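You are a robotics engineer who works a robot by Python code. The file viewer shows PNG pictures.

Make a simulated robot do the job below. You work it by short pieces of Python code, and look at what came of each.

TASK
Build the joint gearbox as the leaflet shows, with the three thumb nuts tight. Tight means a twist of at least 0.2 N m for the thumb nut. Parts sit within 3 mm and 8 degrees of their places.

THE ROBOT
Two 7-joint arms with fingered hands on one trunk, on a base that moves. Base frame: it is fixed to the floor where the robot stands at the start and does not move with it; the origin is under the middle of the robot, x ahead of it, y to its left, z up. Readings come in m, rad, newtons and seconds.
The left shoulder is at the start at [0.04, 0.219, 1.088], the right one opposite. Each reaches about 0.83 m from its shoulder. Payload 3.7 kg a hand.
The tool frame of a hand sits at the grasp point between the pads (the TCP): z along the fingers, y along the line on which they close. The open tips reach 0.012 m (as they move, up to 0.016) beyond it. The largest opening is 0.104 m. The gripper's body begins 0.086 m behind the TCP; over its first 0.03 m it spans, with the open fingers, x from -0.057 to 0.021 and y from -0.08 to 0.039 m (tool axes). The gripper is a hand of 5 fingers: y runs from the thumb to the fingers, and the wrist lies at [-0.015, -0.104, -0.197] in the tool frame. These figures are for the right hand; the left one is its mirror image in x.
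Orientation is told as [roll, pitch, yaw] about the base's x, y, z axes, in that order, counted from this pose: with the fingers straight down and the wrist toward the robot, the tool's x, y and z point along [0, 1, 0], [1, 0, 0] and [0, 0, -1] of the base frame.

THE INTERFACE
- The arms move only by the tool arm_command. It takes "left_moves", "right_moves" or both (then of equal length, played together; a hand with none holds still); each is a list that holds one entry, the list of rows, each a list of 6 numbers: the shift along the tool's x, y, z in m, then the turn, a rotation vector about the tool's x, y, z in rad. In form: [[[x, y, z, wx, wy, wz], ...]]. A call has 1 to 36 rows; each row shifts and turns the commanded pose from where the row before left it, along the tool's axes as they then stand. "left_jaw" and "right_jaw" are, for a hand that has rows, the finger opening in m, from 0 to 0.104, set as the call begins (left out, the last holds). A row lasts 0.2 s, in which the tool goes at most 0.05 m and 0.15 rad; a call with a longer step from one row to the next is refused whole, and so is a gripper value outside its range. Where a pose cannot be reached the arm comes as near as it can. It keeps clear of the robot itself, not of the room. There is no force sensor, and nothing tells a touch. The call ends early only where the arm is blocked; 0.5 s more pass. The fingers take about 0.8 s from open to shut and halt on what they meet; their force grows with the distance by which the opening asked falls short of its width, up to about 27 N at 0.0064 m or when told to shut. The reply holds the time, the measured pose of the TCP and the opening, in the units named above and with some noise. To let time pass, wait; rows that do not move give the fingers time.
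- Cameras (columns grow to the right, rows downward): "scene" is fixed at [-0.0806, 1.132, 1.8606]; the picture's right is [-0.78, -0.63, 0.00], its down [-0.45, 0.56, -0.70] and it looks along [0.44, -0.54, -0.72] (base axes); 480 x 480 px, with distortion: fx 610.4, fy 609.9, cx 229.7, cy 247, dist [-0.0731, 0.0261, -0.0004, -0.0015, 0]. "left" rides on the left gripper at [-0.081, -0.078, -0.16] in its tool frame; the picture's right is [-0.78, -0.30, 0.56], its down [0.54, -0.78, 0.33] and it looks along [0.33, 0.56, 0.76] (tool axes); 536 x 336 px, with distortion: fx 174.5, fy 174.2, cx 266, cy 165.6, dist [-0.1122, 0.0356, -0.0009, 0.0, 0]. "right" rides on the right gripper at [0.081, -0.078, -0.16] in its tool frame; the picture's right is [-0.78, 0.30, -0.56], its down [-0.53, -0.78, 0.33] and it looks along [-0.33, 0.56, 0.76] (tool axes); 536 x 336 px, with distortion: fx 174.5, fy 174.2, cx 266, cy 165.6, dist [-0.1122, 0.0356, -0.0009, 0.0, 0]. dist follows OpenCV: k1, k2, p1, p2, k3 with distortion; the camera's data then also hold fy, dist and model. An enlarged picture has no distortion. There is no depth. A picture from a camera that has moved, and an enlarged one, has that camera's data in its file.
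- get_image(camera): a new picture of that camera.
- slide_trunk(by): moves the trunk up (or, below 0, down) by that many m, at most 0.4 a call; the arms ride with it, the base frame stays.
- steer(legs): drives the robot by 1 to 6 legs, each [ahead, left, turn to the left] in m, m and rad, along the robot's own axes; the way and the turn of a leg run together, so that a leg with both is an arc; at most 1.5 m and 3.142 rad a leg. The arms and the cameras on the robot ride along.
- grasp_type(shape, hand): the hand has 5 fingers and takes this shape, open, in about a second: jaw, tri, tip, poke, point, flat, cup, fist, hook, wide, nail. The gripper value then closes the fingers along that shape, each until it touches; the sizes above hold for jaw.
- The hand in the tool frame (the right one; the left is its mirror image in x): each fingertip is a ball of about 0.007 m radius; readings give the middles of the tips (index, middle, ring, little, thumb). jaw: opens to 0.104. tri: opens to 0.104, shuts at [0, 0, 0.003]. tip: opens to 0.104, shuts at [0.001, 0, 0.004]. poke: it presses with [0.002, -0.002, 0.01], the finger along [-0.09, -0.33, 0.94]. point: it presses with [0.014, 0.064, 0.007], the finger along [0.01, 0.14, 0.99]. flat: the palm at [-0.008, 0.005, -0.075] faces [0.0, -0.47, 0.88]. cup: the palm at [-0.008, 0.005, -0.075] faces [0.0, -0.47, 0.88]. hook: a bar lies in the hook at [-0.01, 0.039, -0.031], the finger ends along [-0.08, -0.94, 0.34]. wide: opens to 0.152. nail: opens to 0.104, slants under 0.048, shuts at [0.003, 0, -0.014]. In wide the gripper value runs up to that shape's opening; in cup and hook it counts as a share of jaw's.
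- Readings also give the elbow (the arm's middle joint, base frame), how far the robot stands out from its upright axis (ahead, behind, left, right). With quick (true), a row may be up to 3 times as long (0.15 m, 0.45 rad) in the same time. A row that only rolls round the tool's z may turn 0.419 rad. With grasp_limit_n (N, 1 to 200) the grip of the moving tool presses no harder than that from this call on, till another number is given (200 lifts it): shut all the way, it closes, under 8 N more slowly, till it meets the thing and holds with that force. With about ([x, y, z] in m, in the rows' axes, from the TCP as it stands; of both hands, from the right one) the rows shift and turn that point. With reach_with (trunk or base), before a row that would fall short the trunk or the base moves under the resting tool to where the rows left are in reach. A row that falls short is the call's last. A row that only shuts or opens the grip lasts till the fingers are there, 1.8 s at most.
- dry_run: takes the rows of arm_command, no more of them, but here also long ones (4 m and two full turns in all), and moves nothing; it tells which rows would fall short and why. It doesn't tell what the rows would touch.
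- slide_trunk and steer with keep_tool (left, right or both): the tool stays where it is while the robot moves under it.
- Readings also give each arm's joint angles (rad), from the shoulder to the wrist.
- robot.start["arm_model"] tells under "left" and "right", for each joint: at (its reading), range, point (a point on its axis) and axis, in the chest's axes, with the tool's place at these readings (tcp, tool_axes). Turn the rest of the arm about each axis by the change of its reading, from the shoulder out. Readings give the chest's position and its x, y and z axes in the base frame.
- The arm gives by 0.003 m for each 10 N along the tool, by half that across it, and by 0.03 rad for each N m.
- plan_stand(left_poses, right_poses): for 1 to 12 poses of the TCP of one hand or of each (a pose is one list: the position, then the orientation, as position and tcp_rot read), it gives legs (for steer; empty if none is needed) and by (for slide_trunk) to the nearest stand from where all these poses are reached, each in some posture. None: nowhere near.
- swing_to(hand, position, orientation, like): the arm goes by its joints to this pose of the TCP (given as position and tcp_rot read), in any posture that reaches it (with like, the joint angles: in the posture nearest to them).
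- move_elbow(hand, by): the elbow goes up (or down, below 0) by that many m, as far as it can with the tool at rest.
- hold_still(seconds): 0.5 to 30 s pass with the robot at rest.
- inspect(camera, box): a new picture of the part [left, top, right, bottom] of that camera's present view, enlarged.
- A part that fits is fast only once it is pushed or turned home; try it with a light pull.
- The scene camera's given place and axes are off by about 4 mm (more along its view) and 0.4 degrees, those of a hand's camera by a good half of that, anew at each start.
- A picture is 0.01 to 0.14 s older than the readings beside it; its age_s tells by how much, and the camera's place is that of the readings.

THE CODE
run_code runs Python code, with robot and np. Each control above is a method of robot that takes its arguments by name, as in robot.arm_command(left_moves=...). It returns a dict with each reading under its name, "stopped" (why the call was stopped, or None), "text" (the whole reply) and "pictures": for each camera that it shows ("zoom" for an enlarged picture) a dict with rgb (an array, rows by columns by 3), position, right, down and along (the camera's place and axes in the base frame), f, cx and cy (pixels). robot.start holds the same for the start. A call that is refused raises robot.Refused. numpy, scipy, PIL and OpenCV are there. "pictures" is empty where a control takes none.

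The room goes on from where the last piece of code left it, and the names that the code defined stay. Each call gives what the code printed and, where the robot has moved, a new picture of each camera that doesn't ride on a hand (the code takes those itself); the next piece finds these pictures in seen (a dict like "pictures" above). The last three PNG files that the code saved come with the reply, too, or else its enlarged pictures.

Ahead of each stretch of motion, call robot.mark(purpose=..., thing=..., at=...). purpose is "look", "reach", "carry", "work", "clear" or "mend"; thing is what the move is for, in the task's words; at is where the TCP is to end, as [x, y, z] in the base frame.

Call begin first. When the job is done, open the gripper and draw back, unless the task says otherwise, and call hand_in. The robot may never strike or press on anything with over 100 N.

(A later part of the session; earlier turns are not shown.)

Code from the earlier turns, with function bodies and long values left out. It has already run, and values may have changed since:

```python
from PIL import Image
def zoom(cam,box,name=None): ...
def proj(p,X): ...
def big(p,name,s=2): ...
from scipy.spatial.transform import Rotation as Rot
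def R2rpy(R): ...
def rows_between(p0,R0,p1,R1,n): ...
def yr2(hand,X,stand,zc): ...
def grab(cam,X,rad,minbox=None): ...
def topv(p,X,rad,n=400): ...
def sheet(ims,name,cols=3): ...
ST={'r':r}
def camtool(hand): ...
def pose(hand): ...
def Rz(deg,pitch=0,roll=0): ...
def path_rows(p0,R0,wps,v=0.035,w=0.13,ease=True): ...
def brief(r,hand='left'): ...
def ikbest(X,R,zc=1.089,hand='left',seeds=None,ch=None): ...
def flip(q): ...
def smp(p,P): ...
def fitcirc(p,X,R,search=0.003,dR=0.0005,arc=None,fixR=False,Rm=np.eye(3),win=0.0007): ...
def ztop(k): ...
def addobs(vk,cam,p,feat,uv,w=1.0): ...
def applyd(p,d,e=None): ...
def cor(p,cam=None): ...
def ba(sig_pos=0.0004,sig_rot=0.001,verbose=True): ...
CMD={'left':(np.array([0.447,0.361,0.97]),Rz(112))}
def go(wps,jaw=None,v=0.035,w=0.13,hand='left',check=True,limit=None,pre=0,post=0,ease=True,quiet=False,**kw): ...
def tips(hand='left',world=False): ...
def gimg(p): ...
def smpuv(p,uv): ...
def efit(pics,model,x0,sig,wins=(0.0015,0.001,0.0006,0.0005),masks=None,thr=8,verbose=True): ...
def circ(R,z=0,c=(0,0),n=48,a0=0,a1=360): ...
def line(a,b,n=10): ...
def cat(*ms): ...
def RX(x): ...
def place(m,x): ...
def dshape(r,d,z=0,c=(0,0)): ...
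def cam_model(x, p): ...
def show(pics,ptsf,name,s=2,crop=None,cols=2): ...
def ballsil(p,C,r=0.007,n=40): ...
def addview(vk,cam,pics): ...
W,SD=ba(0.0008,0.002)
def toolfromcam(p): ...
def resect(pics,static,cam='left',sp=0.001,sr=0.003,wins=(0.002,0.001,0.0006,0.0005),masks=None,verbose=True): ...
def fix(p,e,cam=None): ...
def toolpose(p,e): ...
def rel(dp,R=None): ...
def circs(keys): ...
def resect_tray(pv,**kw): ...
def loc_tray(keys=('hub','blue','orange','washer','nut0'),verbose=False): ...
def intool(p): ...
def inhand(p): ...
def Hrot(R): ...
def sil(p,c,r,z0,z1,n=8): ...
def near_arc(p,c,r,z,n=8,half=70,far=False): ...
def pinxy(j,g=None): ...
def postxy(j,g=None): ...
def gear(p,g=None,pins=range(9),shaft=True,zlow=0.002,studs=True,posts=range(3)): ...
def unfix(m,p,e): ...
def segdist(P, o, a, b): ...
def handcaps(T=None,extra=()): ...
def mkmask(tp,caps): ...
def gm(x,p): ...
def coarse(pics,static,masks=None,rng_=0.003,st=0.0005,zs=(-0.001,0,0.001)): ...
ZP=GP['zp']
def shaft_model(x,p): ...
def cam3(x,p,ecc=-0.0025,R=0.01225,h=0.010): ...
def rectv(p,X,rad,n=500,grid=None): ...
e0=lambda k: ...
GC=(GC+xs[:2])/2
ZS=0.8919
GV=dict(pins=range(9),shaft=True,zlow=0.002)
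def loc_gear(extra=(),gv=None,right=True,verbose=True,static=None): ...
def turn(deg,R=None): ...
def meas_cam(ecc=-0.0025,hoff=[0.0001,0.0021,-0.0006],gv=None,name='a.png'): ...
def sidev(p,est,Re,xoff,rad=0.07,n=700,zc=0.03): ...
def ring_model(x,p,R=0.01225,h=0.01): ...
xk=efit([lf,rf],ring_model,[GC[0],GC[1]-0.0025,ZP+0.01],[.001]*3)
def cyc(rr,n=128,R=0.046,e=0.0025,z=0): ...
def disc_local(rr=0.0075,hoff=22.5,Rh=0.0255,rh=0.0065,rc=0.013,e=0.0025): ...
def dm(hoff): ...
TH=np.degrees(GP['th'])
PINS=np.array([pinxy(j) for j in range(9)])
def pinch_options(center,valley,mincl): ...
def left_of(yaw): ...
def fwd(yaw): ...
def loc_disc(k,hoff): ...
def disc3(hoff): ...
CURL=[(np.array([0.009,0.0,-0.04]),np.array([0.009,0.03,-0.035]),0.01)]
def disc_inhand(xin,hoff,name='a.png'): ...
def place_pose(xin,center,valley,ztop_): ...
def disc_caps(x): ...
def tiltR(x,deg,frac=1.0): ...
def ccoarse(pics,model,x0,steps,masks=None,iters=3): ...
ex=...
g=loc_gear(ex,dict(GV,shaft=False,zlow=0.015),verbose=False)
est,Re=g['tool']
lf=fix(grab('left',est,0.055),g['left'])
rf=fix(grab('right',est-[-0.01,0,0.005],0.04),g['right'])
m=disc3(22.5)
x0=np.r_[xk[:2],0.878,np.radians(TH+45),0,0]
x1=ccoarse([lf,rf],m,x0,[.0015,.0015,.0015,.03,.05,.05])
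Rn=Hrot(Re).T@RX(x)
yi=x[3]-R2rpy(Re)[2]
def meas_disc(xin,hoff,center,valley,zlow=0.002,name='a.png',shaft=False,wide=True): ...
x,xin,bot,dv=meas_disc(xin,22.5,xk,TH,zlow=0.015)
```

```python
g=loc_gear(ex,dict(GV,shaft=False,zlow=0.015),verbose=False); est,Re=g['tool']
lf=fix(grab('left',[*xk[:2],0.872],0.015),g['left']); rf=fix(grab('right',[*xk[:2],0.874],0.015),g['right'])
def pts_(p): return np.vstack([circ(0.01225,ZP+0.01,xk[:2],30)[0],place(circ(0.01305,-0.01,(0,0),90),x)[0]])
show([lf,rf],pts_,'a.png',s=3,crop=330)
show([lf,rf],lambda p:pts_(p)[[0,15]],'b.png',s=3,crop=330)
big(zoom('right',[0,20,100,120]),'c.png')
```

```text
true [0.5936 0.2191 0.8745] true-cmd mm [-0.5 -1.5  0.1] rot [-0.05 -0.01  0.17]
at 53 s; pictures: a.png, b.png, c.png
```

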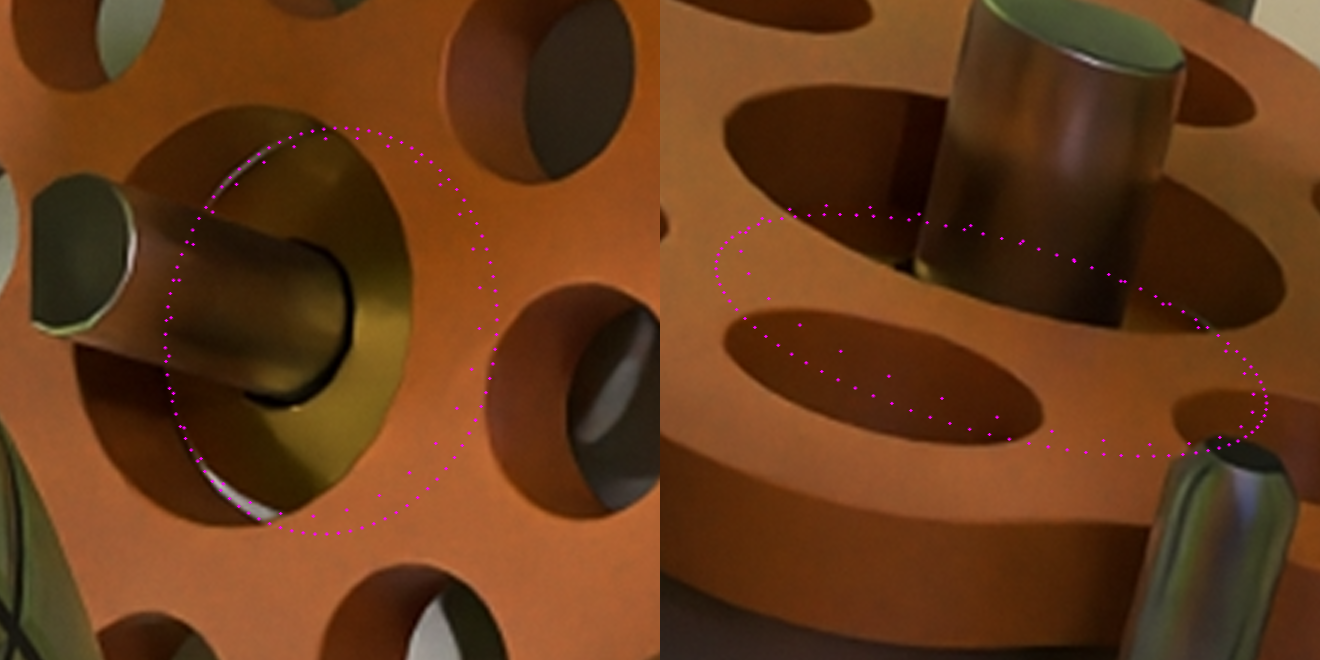

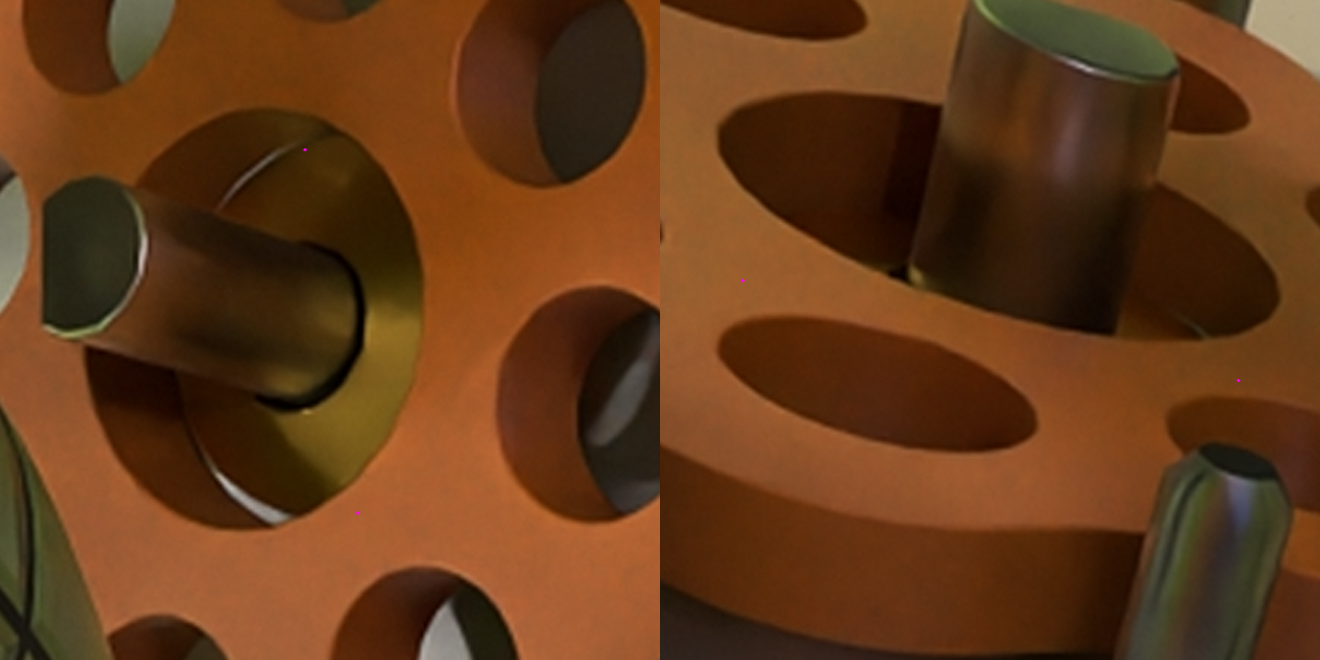

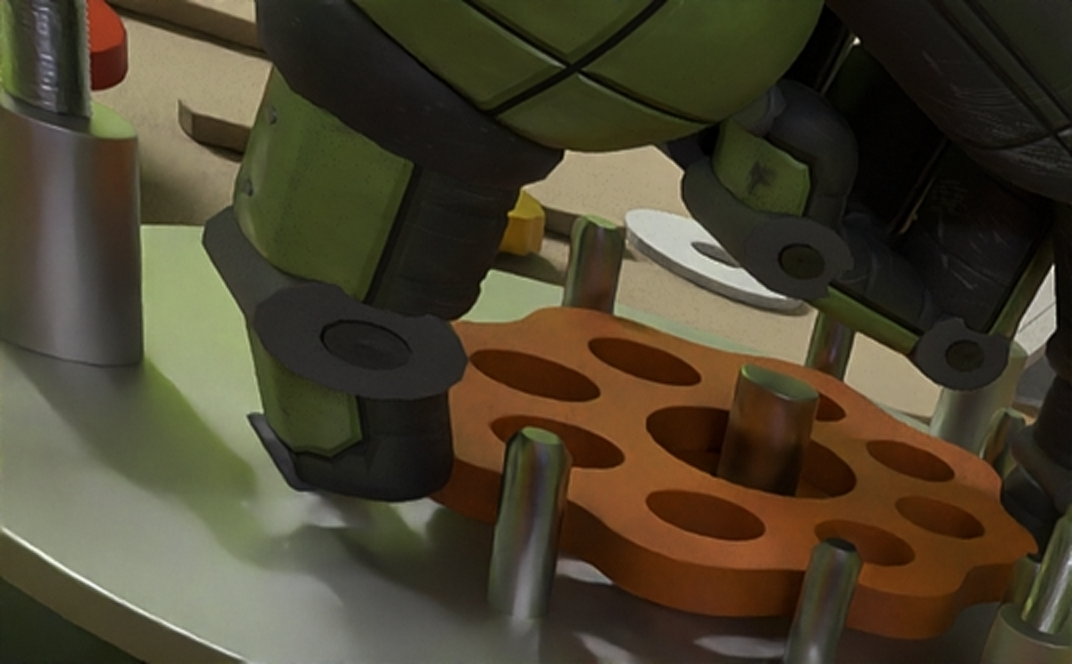

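```python
def about(dp,rotvec_deg,pt):
    "commanded pose after turning (world rotvec) about the true point pt and shifting by dp; uses est"
    Rw=Rot.from_rotvec(np.radians(rotvec_deg)).as_matrix(); p,R=CMD['left']
    return (p+np.array(dp)+(Rw-np.eye(3))@(est-np.array(pt)),Rw@R)
go([about([0.0007,0,0.0005],[0,1.0,-0.6],bot),about([0.0008,0,-0.0015],[0,2.0,-1.2],bot)],v=0.001,post=1,ease=False)
x,xin,bot,dv=meas_disc(xin,22.5,xk,TH,zlow=0.015)
```

```text
t 53.5 n 4 stop None pos [0.5952 0.2208 0.8725] err mm [ 0.2  0.3 -0.3] rot err [-0.17 -0.09 -0.05] w 0.074 q [ 1.85  0.34 -1.97  1.72 -1.99  1.32 -1.4 ]
true [0.5942 0.2186 0.8721] true-cmd mm [-0.7 -1.9 -0.7] rot [-0.08  0.06 -0.16]
fit [ 0.5929  0.2232  0.875  -0.7982  0.0005 -0.0369] sd(e-3) [0.03 0.07 0.06 1.48 1.3  1.64] inl [0.53, 0.65]
bottom centre - target xy (mm) [0.67 0.  ] bottom over plate 6.21 angle err -0.11 tilt [ 0.03 -2.11]
in hand [-0.13  4.84  2.79] [-61.67  -2.05  -3.37]
tips to pins [np.float64(0.0135), np.float64(0.0121)]
at 54 s; pictures: scene, a.png
```

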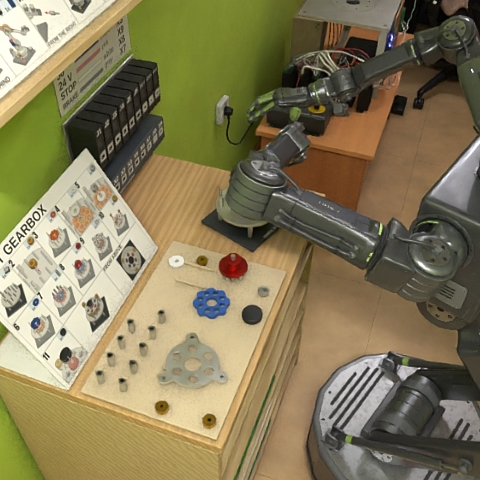

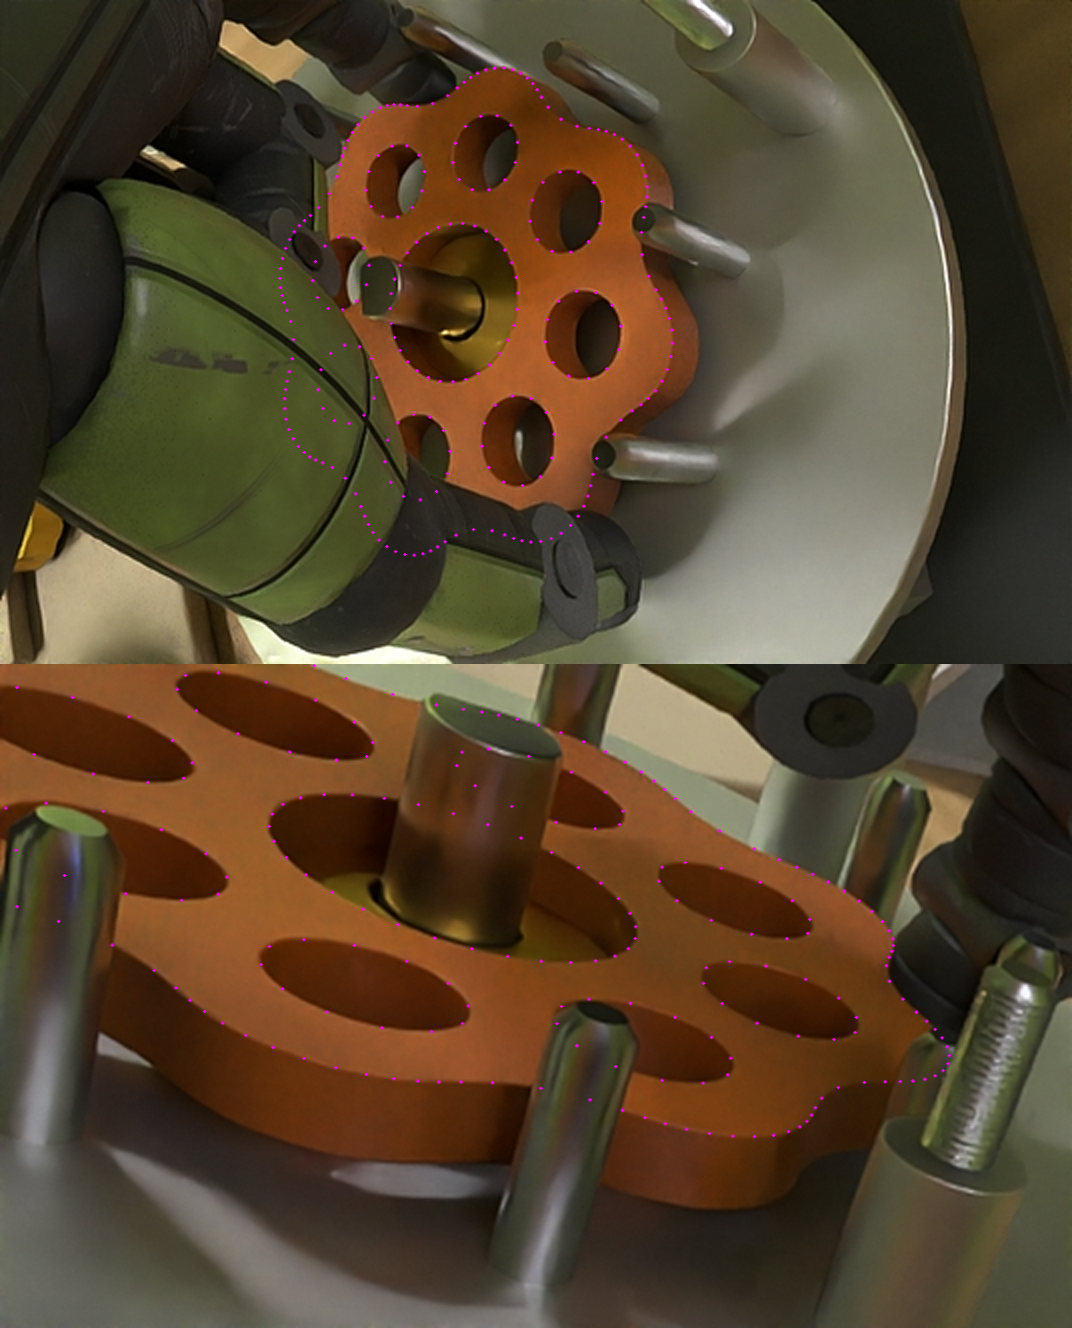

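```python
go([rel([0,0.0003,-0.0022])],v=0.002)
robot.mark(purpose='clear',thing='orange disc',at=[0.595,0.222,0.95])
go([],jaw=0.090,post=1); print(tips()[[0,4]])
p,R=CMD['left']
go([rel([0,0,0.035]),(np.array([0.598,0.24,0.955]),Rz(18))],v=0.02)
def meas_static_disc(hoff,center,valley,ztop_,name='a.png'):
    g=loc_gear(CURL,dict(GV,shaft=True,zlow=ztop_-ZP+0.004),verbose=False); est,Re=g['tool']
    lf=fix(grab('left',[*GC,ztop_],0.05),g['left']); rf=fix(grab('right',[GC[0]+0.005,GC[1],ztop_],0.04),g['right']); m=disc3(hoff)
    x0=ccoarse([lf,rf],m,np.r_[center[:2],ztop_,np.radians(valley),0,0],[.0007,.0007,.001,.02,.01,.01])
    x=efit([lf,rf],m,x0,[.0015,.0015,.0015,.03,.03,.03],wins=(0.001,0.0006,0.0005),masks=mkmask((est,Re),handcaps(extra=CURL)))
    print('centre rel shaft mm',((x[:3]-[*GC,ZP])*1000).round(2),'angle err',round(np.degrees(x[3])-valley,2),'tilt',np.degrees(x[4:]).round(2))
    show([lf,rf],lambda p:m(x,p)[0],name,cols=1); return x
XO=meas_static_disc(22.5,xk,TH+45,ZP+0.01)
```

```text
t 54.2 n 2 stop None pos [0.5953 0.2208 0.8697] err mm [ 0.3 -0.  -0.9] rot err [ 0.01 -0.1  -0.11] w 0.074 q [ 1.85  0.34 -1.98  1.72 -2.    1.32 -1.39]
t 55.5 n 1 stop None pos [0.5953 0.2209 0.8699] err mm [ 0.3  0.1 -0.7] rot err [ 0.01 -0.1  -0.11] w 0.0902 q [ 1.85  0.34 -1.98  1.72 -2.    1.32 -1.39]
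[[ 0.0006  0.0527  0.0041]
 [-0.0002 -0.0531  0.0038]]
t 57.1 n 6 stop None pos [0.598  0.2407 0.9549] err mm [ 0.   0.7 -0.1] rot err [ 0.02  0.13 -0.07] w 0.0902 q [ 1.99  0.43 -1.89  1.74 -1.87  1.4  -1.49]
true [0.5976 0.2395 0.9552] true-cmd mm [-0.4 -0.5  0.2] rot [ 0.03  0.1  -0.13]
fit [ 0.5929  0.2241  0.8687 -0.7871  0.0021 -0.0025] sd(e-3) [0.02 0.04 0.04 1.09 0.97 1.26] inl [0.95, 0.75]
centre rel shaft mm [-0.24 -1.59  9.91] angle err 0.53 tilt [ 0.12 -0.14]
at 57 s; pictures: scene, a.png
```

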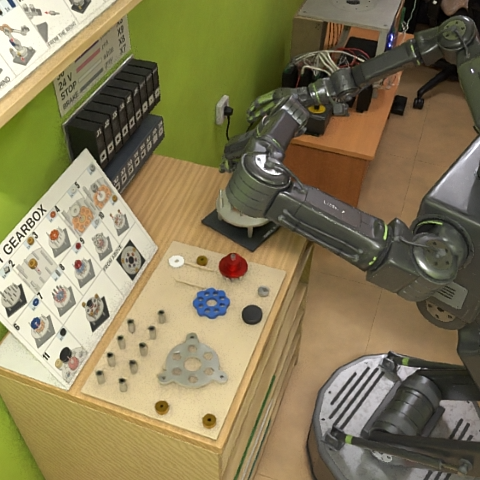

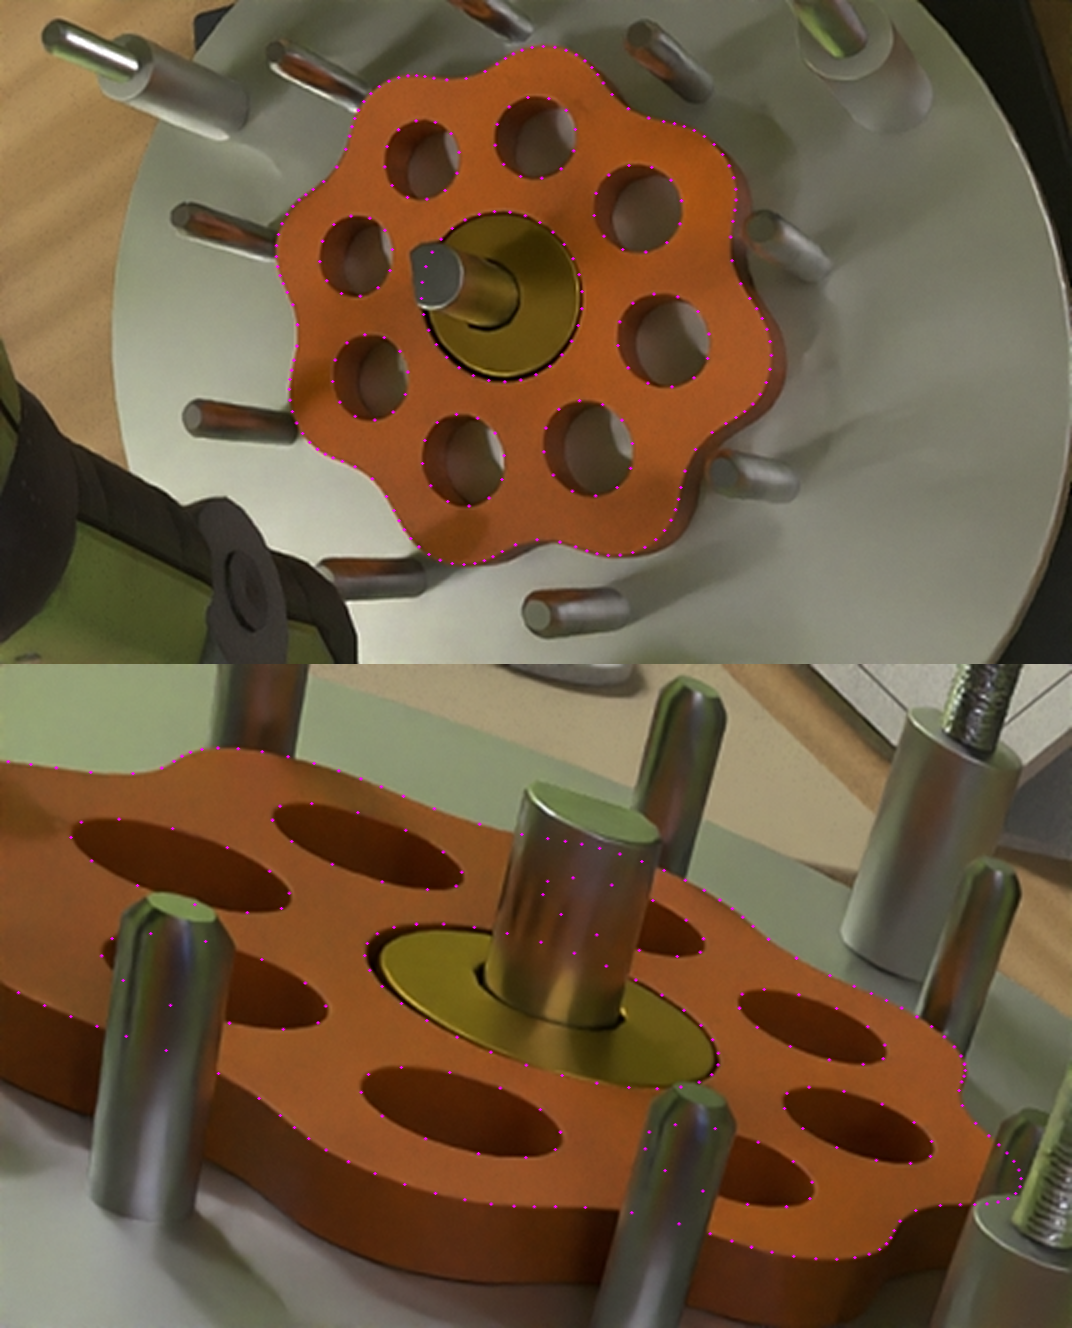

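```python
yw_=-15; Pw=W['washer'].copy()
robot.mark(purpose='reach',thing='white washer',at=[float(Pw[0]),float(Pw[1]),0.815])
r=robot.grasp_type(shape='nail',hand='left'); ST['r']=r; print(tips())
go([([0.622,0.40,0.945],Rz(-8)),([Pw[0],Pw[1]+0.001,0.885],Rz(yw_)),([Pw[0],Pw[1]+0.001,0.84],Rz(yw_))],jaw=0.047,v=0.035,post=1); print(tips())
e,est,Re=loc_tray(('washer','nut0','hub','blue'),verbose=True)
a=grab('left',est-[0,0,0.01],0.045); af=fix(a,e)
show([af],lambda p:np.vstack([circs(['washer'])[0],ballsil(p,(est+tips()@Re.T)[[0,4]])]),'a.png')
b=grab('scene',est,0.05); show([cor(b)],lambda p:ballsil(p,(est+tips()@Re.T)[[0,4]]),'b.png')
c_=grab('right',est,0.05); big(c_,'c.png')
```

```text
[[-0.0005  0.0583  0.0011]
 [ 0.0089 -0.0035 -0.0486]
 [ 0.025  -0.0069 -0.0557]
 [ 0.0366 -0.0075 -0.0624]
 [ 0.0001 -0.0599  0.0001]]
t 61.4 n 11 stop None pos [0.6295 0.4522 0.8411] err mm [0.6 1.1 1.1] rot err [ 0.02  0.29 -0.07] w 0.0467 q [ 1.74  1.01 -1.96  1.63 -1.79  0.72 -2.65]
[[-0.0015  0.0304 -0.0137]
 [ 0.0087 -0.004  -0.0475]
 [ 0.0251 -0.0062 -0.0563]
 [ 0.0366 -0.0075 -0.0624]
 [-0.0006 -0.0304 -0.0151]]
fit [-0.0022 -0.0006  0.0006  0.0009 -0.0008  0.0005] sd(e-3) [0.32 0.39 0.19 2.28 1.78 0.99] inl [1.0, 1.0, 0.52, 0.02]
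true [0.6289 0.451  0.8398] true-cmd mm [ 0.1 -0.1 -0.2] rot [0.05 0.17 0.06]
at 61 s; pictures: scene, a.png, b.png, c.png
```

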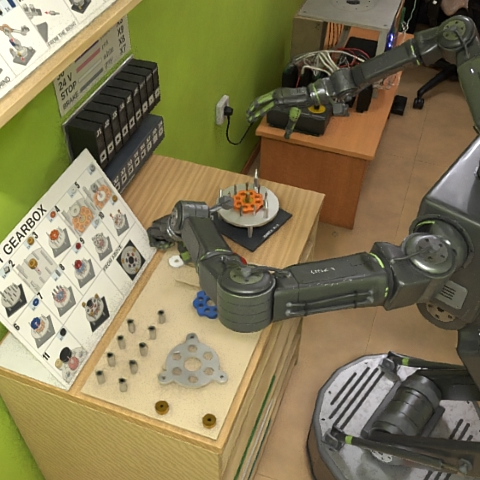

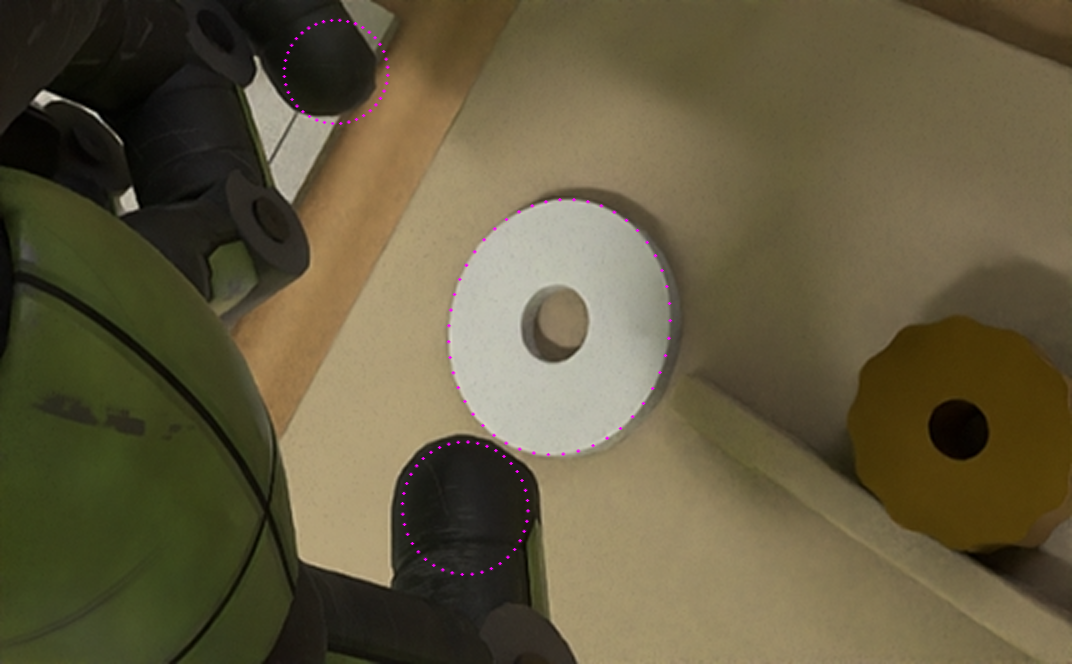

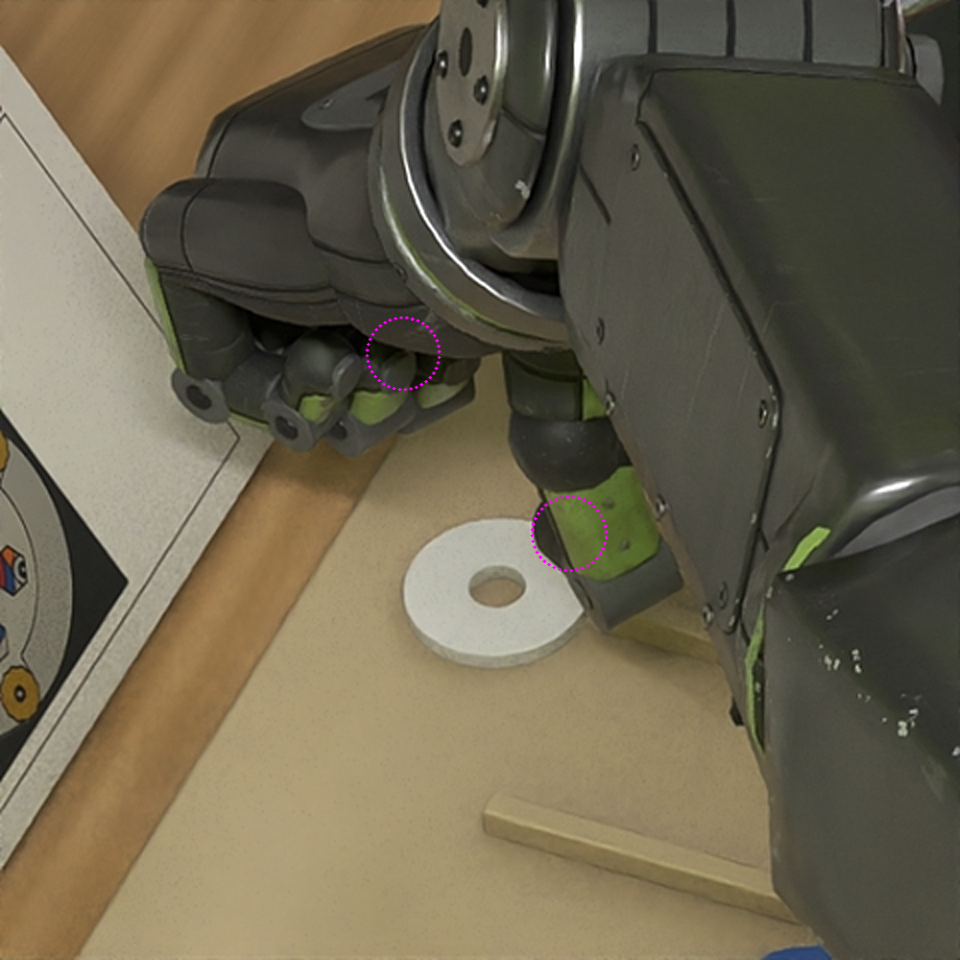

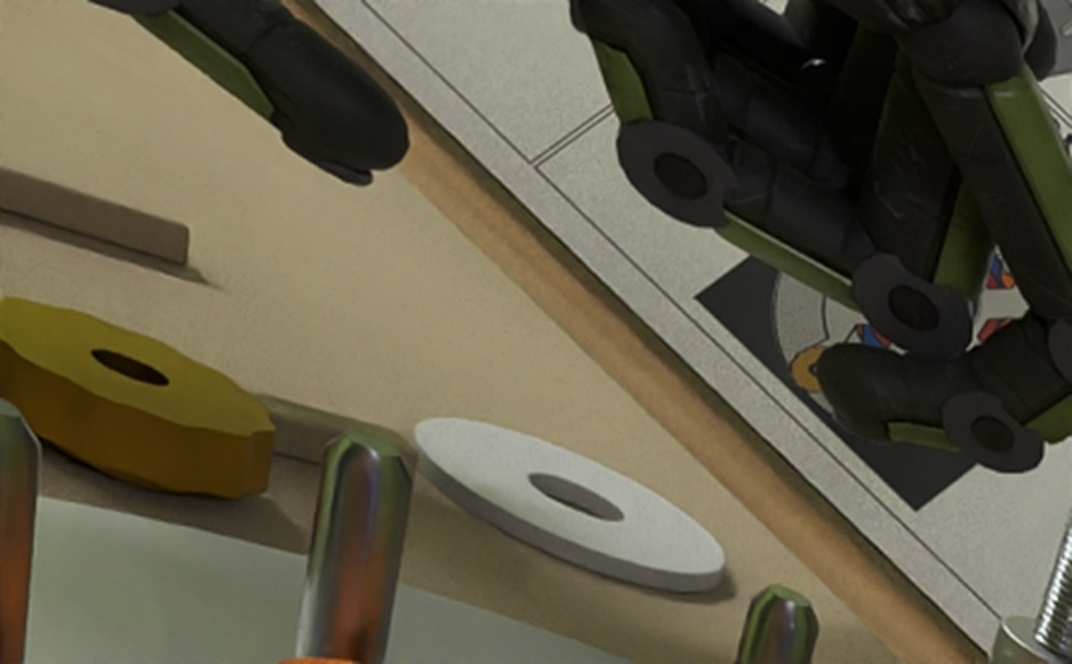

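```python
go([rel([0.0003,0.0007,0.8035-0.8398+0.0005])],v=0.012,post=1); print(tips()[[0,4]])
e,est,Re=loc_tray(('washer','nut0','hub'),verbose=True)
a=grab('left',est+[0,0,0.008],0.04); af=fix(a,e)
show([af],lambda p:np.vstack([circs(['washer'])[0],ballsil(p,(est+tips()@Re.T)[[0,4]])]),'a.png')
c_=grab('right',[*Pw[:2],0.815],0.045); big(c_,'c.png')
```

```text
t 62.9 n 6 stop None pos [0.6296 0.4523 0.8042] err mm [0.4 0.5 0. ] rot err [ 0.02  0.29 -0.07] w 0.0467 q [ 1.68  0.99 -2.01  1.6  -1.85  0.64 -2.61]
[[-0.0015  0.0304 -0.0137]
 [-0.0006 -0.0304 -0.0151]]
fit [-0.0013 -0.0012  0.001   0.0007 -0.001   0.0027] sd(e-3) [0.27 0.33 0.35 2.43 2.18 1.11] inl [0.98, 1.0, 0.38]
true [0.6292 0.4514 0.8037] true-cmd mm [-0.  -0.4 -0.5] rot [0.05 0.03 0.09]
at 63 s; pictures: scene, a.png, c.png
```

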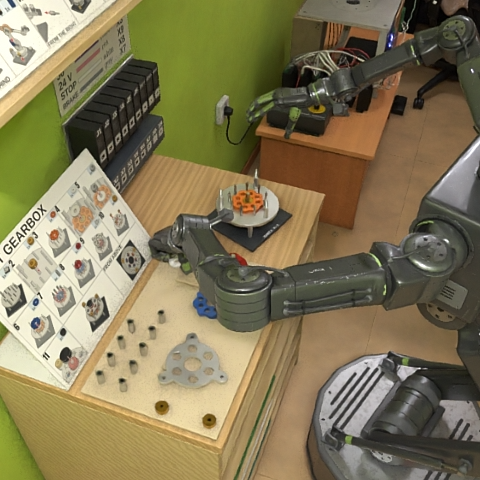

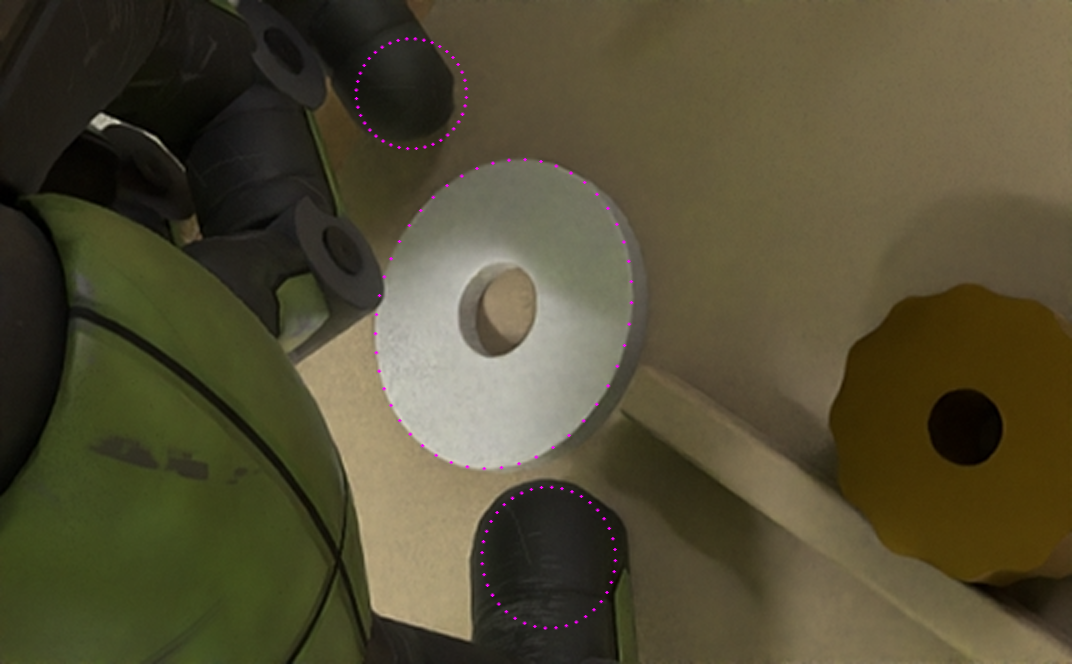

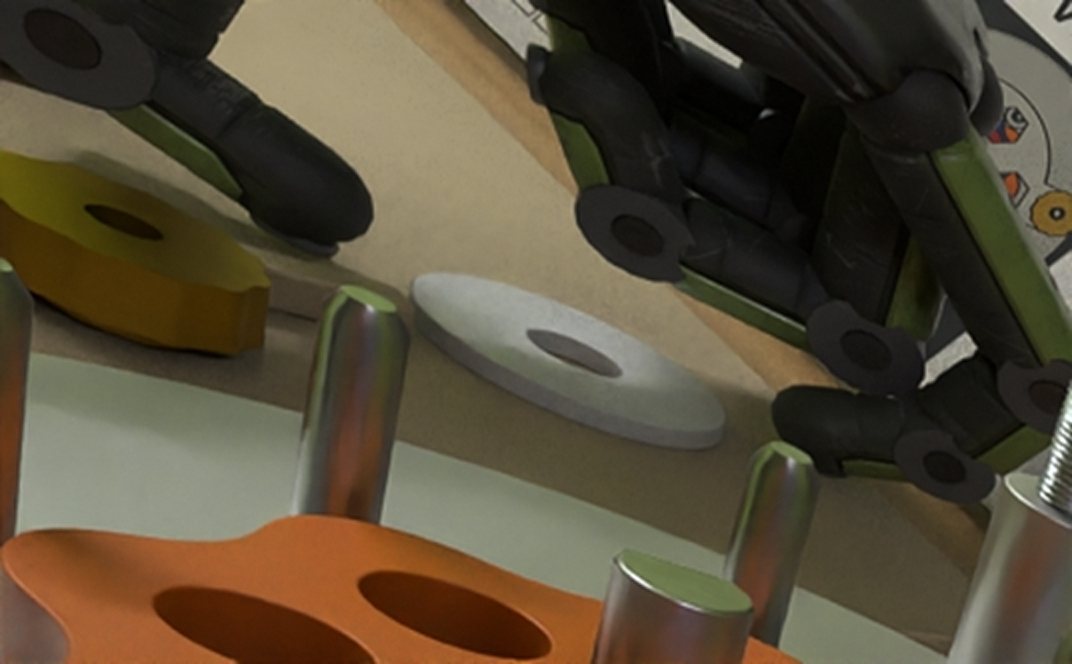

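```python
go([rel([0,0,-0.0025])],v=0.005)
e,est,Re=loc_tray(('washer','nut0','hub'))
go([],jaw=0.0,limit=5,post=1); print(tips()[[0,4]])
e,est,Re=loc_tray(('nut0','hub','blue'))
a=grab('left',est+[0,0,0.008],0.04); af=fix(a,e); big(af,'a.png')
c_=grab('right',[*Pw[:2],0.815],0.04); big(c_,'c.png')
```

```text
t 63.4 n 1 stop None pos [0.6287 0.4523 0.8016] err mm [-0.5  0.5 -0.1] rot err [ 0.02  0.29 -0.07] w 0.0467 q [ 1.68  0.99 -2.01  1.6  -1.85  0.63 -2.6 ]
true [0.6292 0.4513 0.8019] true-cmd mm [-0.  -0.6  0.2] rot [0.03 0.06 0.04]
t 65.1 n 1 stop None pos [0.6294 0.451  0.8028] err mm [ 0.2 -0.8  1.1] rot err [ 0.02  0.29 -0.07] w 0.0282 q [ 1.68  0.99 -2.01  1.6  -1.85  0.63 -2.6 ]
[[-0.0022  0.0208 -0.0133]
 [-0.0027 -0.0241 -0.0152]]
true [0.6291 0.4511 0.8019] true-cmd mm [-0.1 -0.7  0.2] rot [-0.04  0.18  0.01]
at 65 s; pictures: scene, a.png, c.png
```

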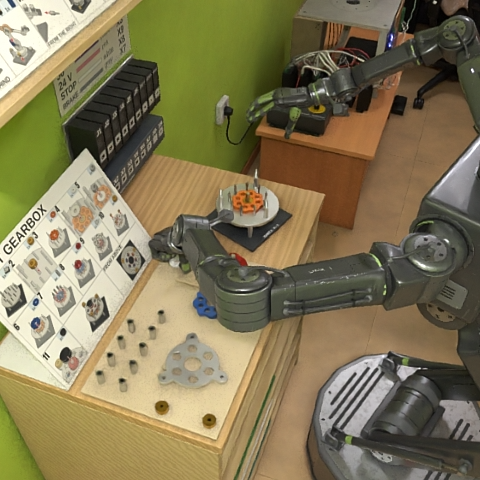

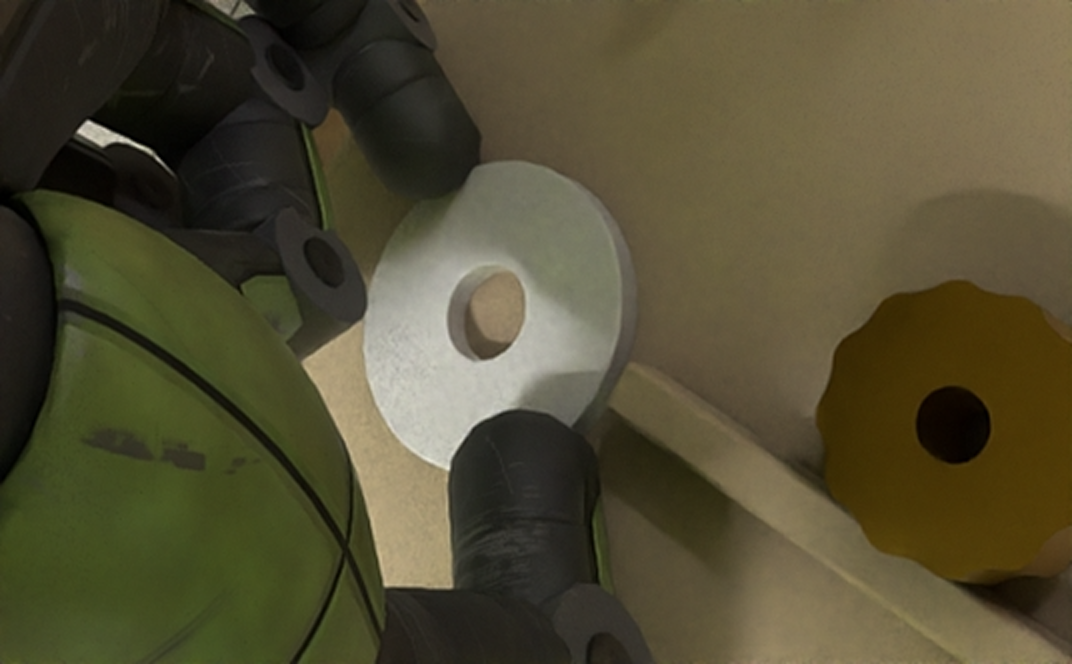

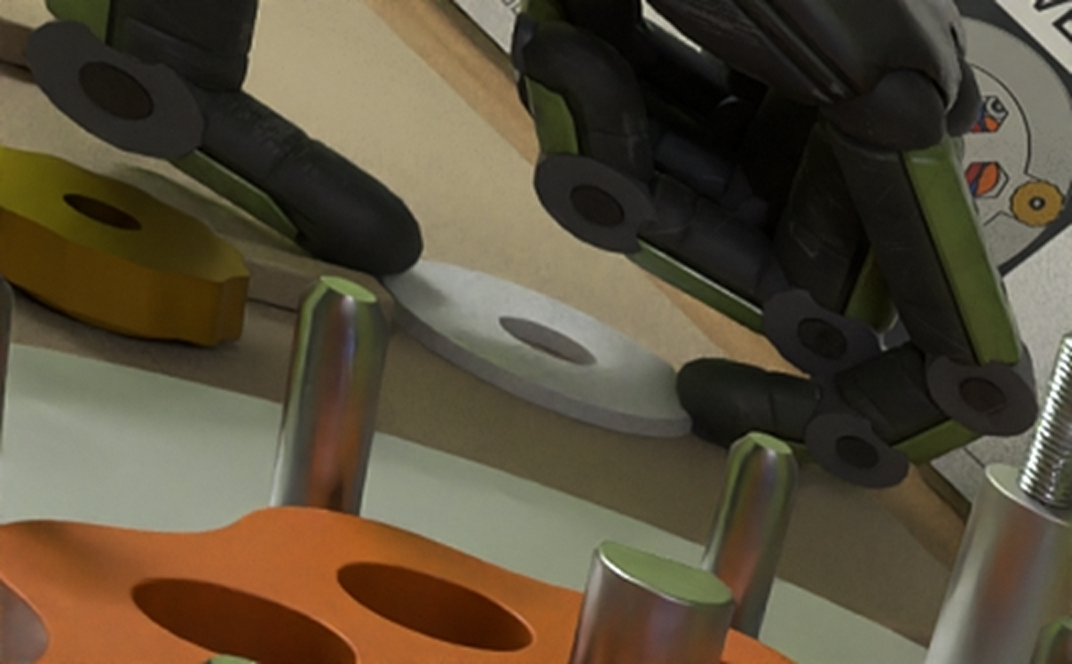

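```python
robot.mark(purpose='carry',thing='white washer',at=[0.593,0.226,0.89])
go([rel([0,0,0.024])],v=0.008); print(tips()[[0,4]])
a=grab('left',pose('left')[0]+[0,0,0.008],0.035); ah=inhand(a)
def wash_model(x,p,R=0.01835,r=0.0056,h=0.003):
    Rr=RX(x); d=Rr.T@(p['position']-x[:3]); a=np.degrees(np.arctan2(d[1],d[0]))
    return place(cat(circ(R,0,(0,0),64),circ(r,0,(0,0),28),circ(R,-h,(0,0),24,a-70,a+70),circ(r,-h,(0,0),10,a+130,a+230)),x)
x0=ccoarse([ah],wash_model,[-0.001,-0.0015,0.0112,0,0,0],[.001,.001,.001,0,.03,.03])
xw=efit([ah],wash_model,x0,[.002,.002,.002,0,.1,.1],wins=(0.001,0.0006,0.0005)); print(np.degrees(xw[4:]))
show([ah],lambda p:wash_model(xw,p)[0],'a.png')
c_=grab('right',pose('left')[0]+[0,0,0.008],0.04); big(c_,'c.png')
```

```text
t 66.4 n 5 stop None pos [0.6307 0.4522 0.8272] err mm [1.5 0.4 1.5] rot err [ 0.02  0.29 -0.07] w 0.0277 q [ 1.72  1.   -1.99  1.61 -1.81  0.68 -2.64]
[[-0.0022  0.0208 -0.0133]
 [-0.002  -0.0228 -0.0158]]
fit [-0.0012 -0.0017  0.0117  0.      0.0386  0.0032] sd(e-3) [ 0.29  0.29  0.56  0.   10.6  10.06] inl [0.82]
[2.2136 0.1841]
at 66 s; pictures: scene, a.png, c.png
```

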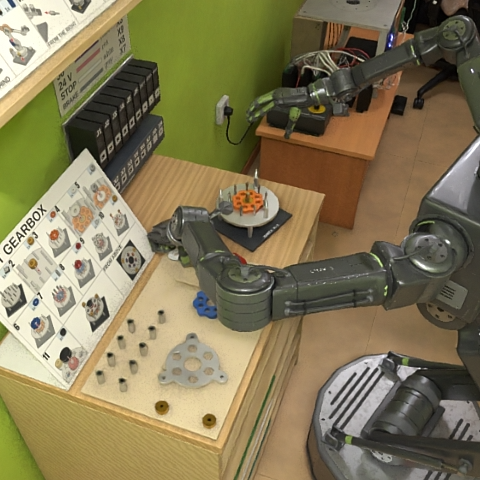

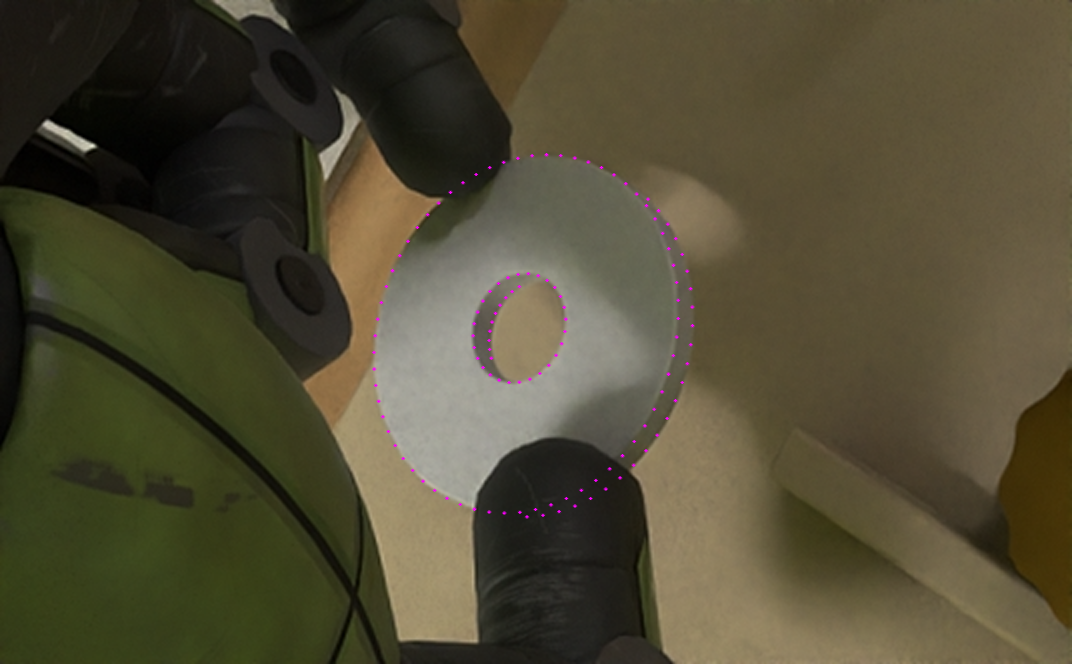

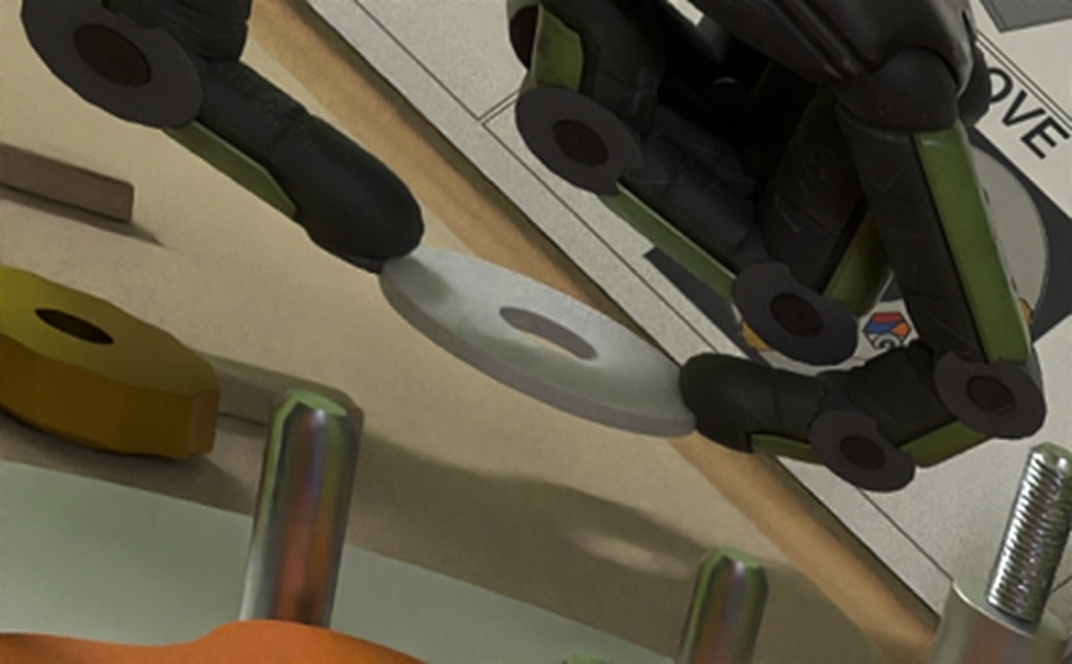

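```python
Rp=Rz(9.4,0,0); Rp=Rot.from_rotvec(-np.radians(1.5)*fwd(9.4)).as_matrix()@Rp
hov=np.r_[GC,ZS+0.0035+0.003]-Hrot(Rp)@xw[:3]; print(hov)
OFFG=np.array([0.0002,0.0012,0.001])
robot.mark(purpose='carry',thing='white washer',at=[float(v) for v in hov])
go([([0.622,0.435,0.885],Rz(-12)),([0.605,0.33,0.94],Rz(0)),([hov[0],hov[1]+0.012,0.935],Rp),(hov+OFFG+[0,0,0.016],Rp),(hov+OFFG,Rp)],v=0.03,post=2)
NAILX=[(np.array([0,0.02,-0.014]),np.array([0,0.058,-0.025]),0.011),(np.array([0,-0.02,-0.014]),np.array([0,-0.05,-0.022]),0.012),(np.array([0,0,-0.010]),np.array([0,0,-0.011]),0.02)]+CURL
def meas_w(xw):
    g=loc_gear(NAILX,dict(GV,shaft=False,zlow=0.012),verbose=False); est,Re=g['tool']
    lf=fix(grab('left',est+[0,0,0.01],0.035),g['left']); rf=fix(grab('right',est+[0,0,0.008],0.035),g['right'])
    x0=np.r_[est+Hrot(Re)@xw[:3],0,Rot.from_matrix(Hrot(Re)@RX(xw)@Rot.from_euler('z',-R2rpy(Re)[2]).as_matrix()).as_rotvec()[:2]]
    x0=ccoarse([lf,rf],wash_model,x0,[.0007,.0007,.0007,0,.02,.02])
    x=efit([lf,rf],wash_model,x0,[.002,.002,.002,0,.05,.05],wins=(0.001,0.0006,0.0005)); bot=x[:3]+RX(x)@[0,0,-0.003]
    print('bottom - shaft top',((bot-[*GC,ZS])*1000).round(2),'tilt',np.degrees(x[4:]).round(1),'in hand',Hrot(Re).T@(x[:3]-est))
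    show([lf,rf],lambda p:wash_model(x,p)[0],'a.png',cols=1)
    Image.fromarray(sidev(fix(zoom('right',[0,10,190,130]),g['right'],'right'),est,Re,-0.004)).save('b.png'); return x,bot
x,bot=meas_w(xw)
```

```text
[0.5941 0.2273 0.8866]
t 70.3 n 15 stop None pos [0.596  0.229  0.8876] err mm [ 1.7  0.5 -0. ] rot err [ 0.09 -0.16 -0.12] w 0.0275 q [ 1.86  0.46 -1.93  1.81 -2.05  1.25 -1.49]
true [0.5945 0.2277 0.8877] true-cmd mm [ 0.2 -0.8  0. ] rot [ 0.15 -0.21 -0.01]
fit [0.5942 0.2266 0.8979 0.     0.0894 0.012 ] sd(e-3) [0.05 0.07 0.07 0.   3.31 5.02] inl [0.79, 0.58]
bottom - shaft top [0.98 1.16 3.  ] tilt [5.1 0.7] in hand [-0.0004 -0.0013  0.0102]
at 70 s; pictures: scene, a.png, b.png
```

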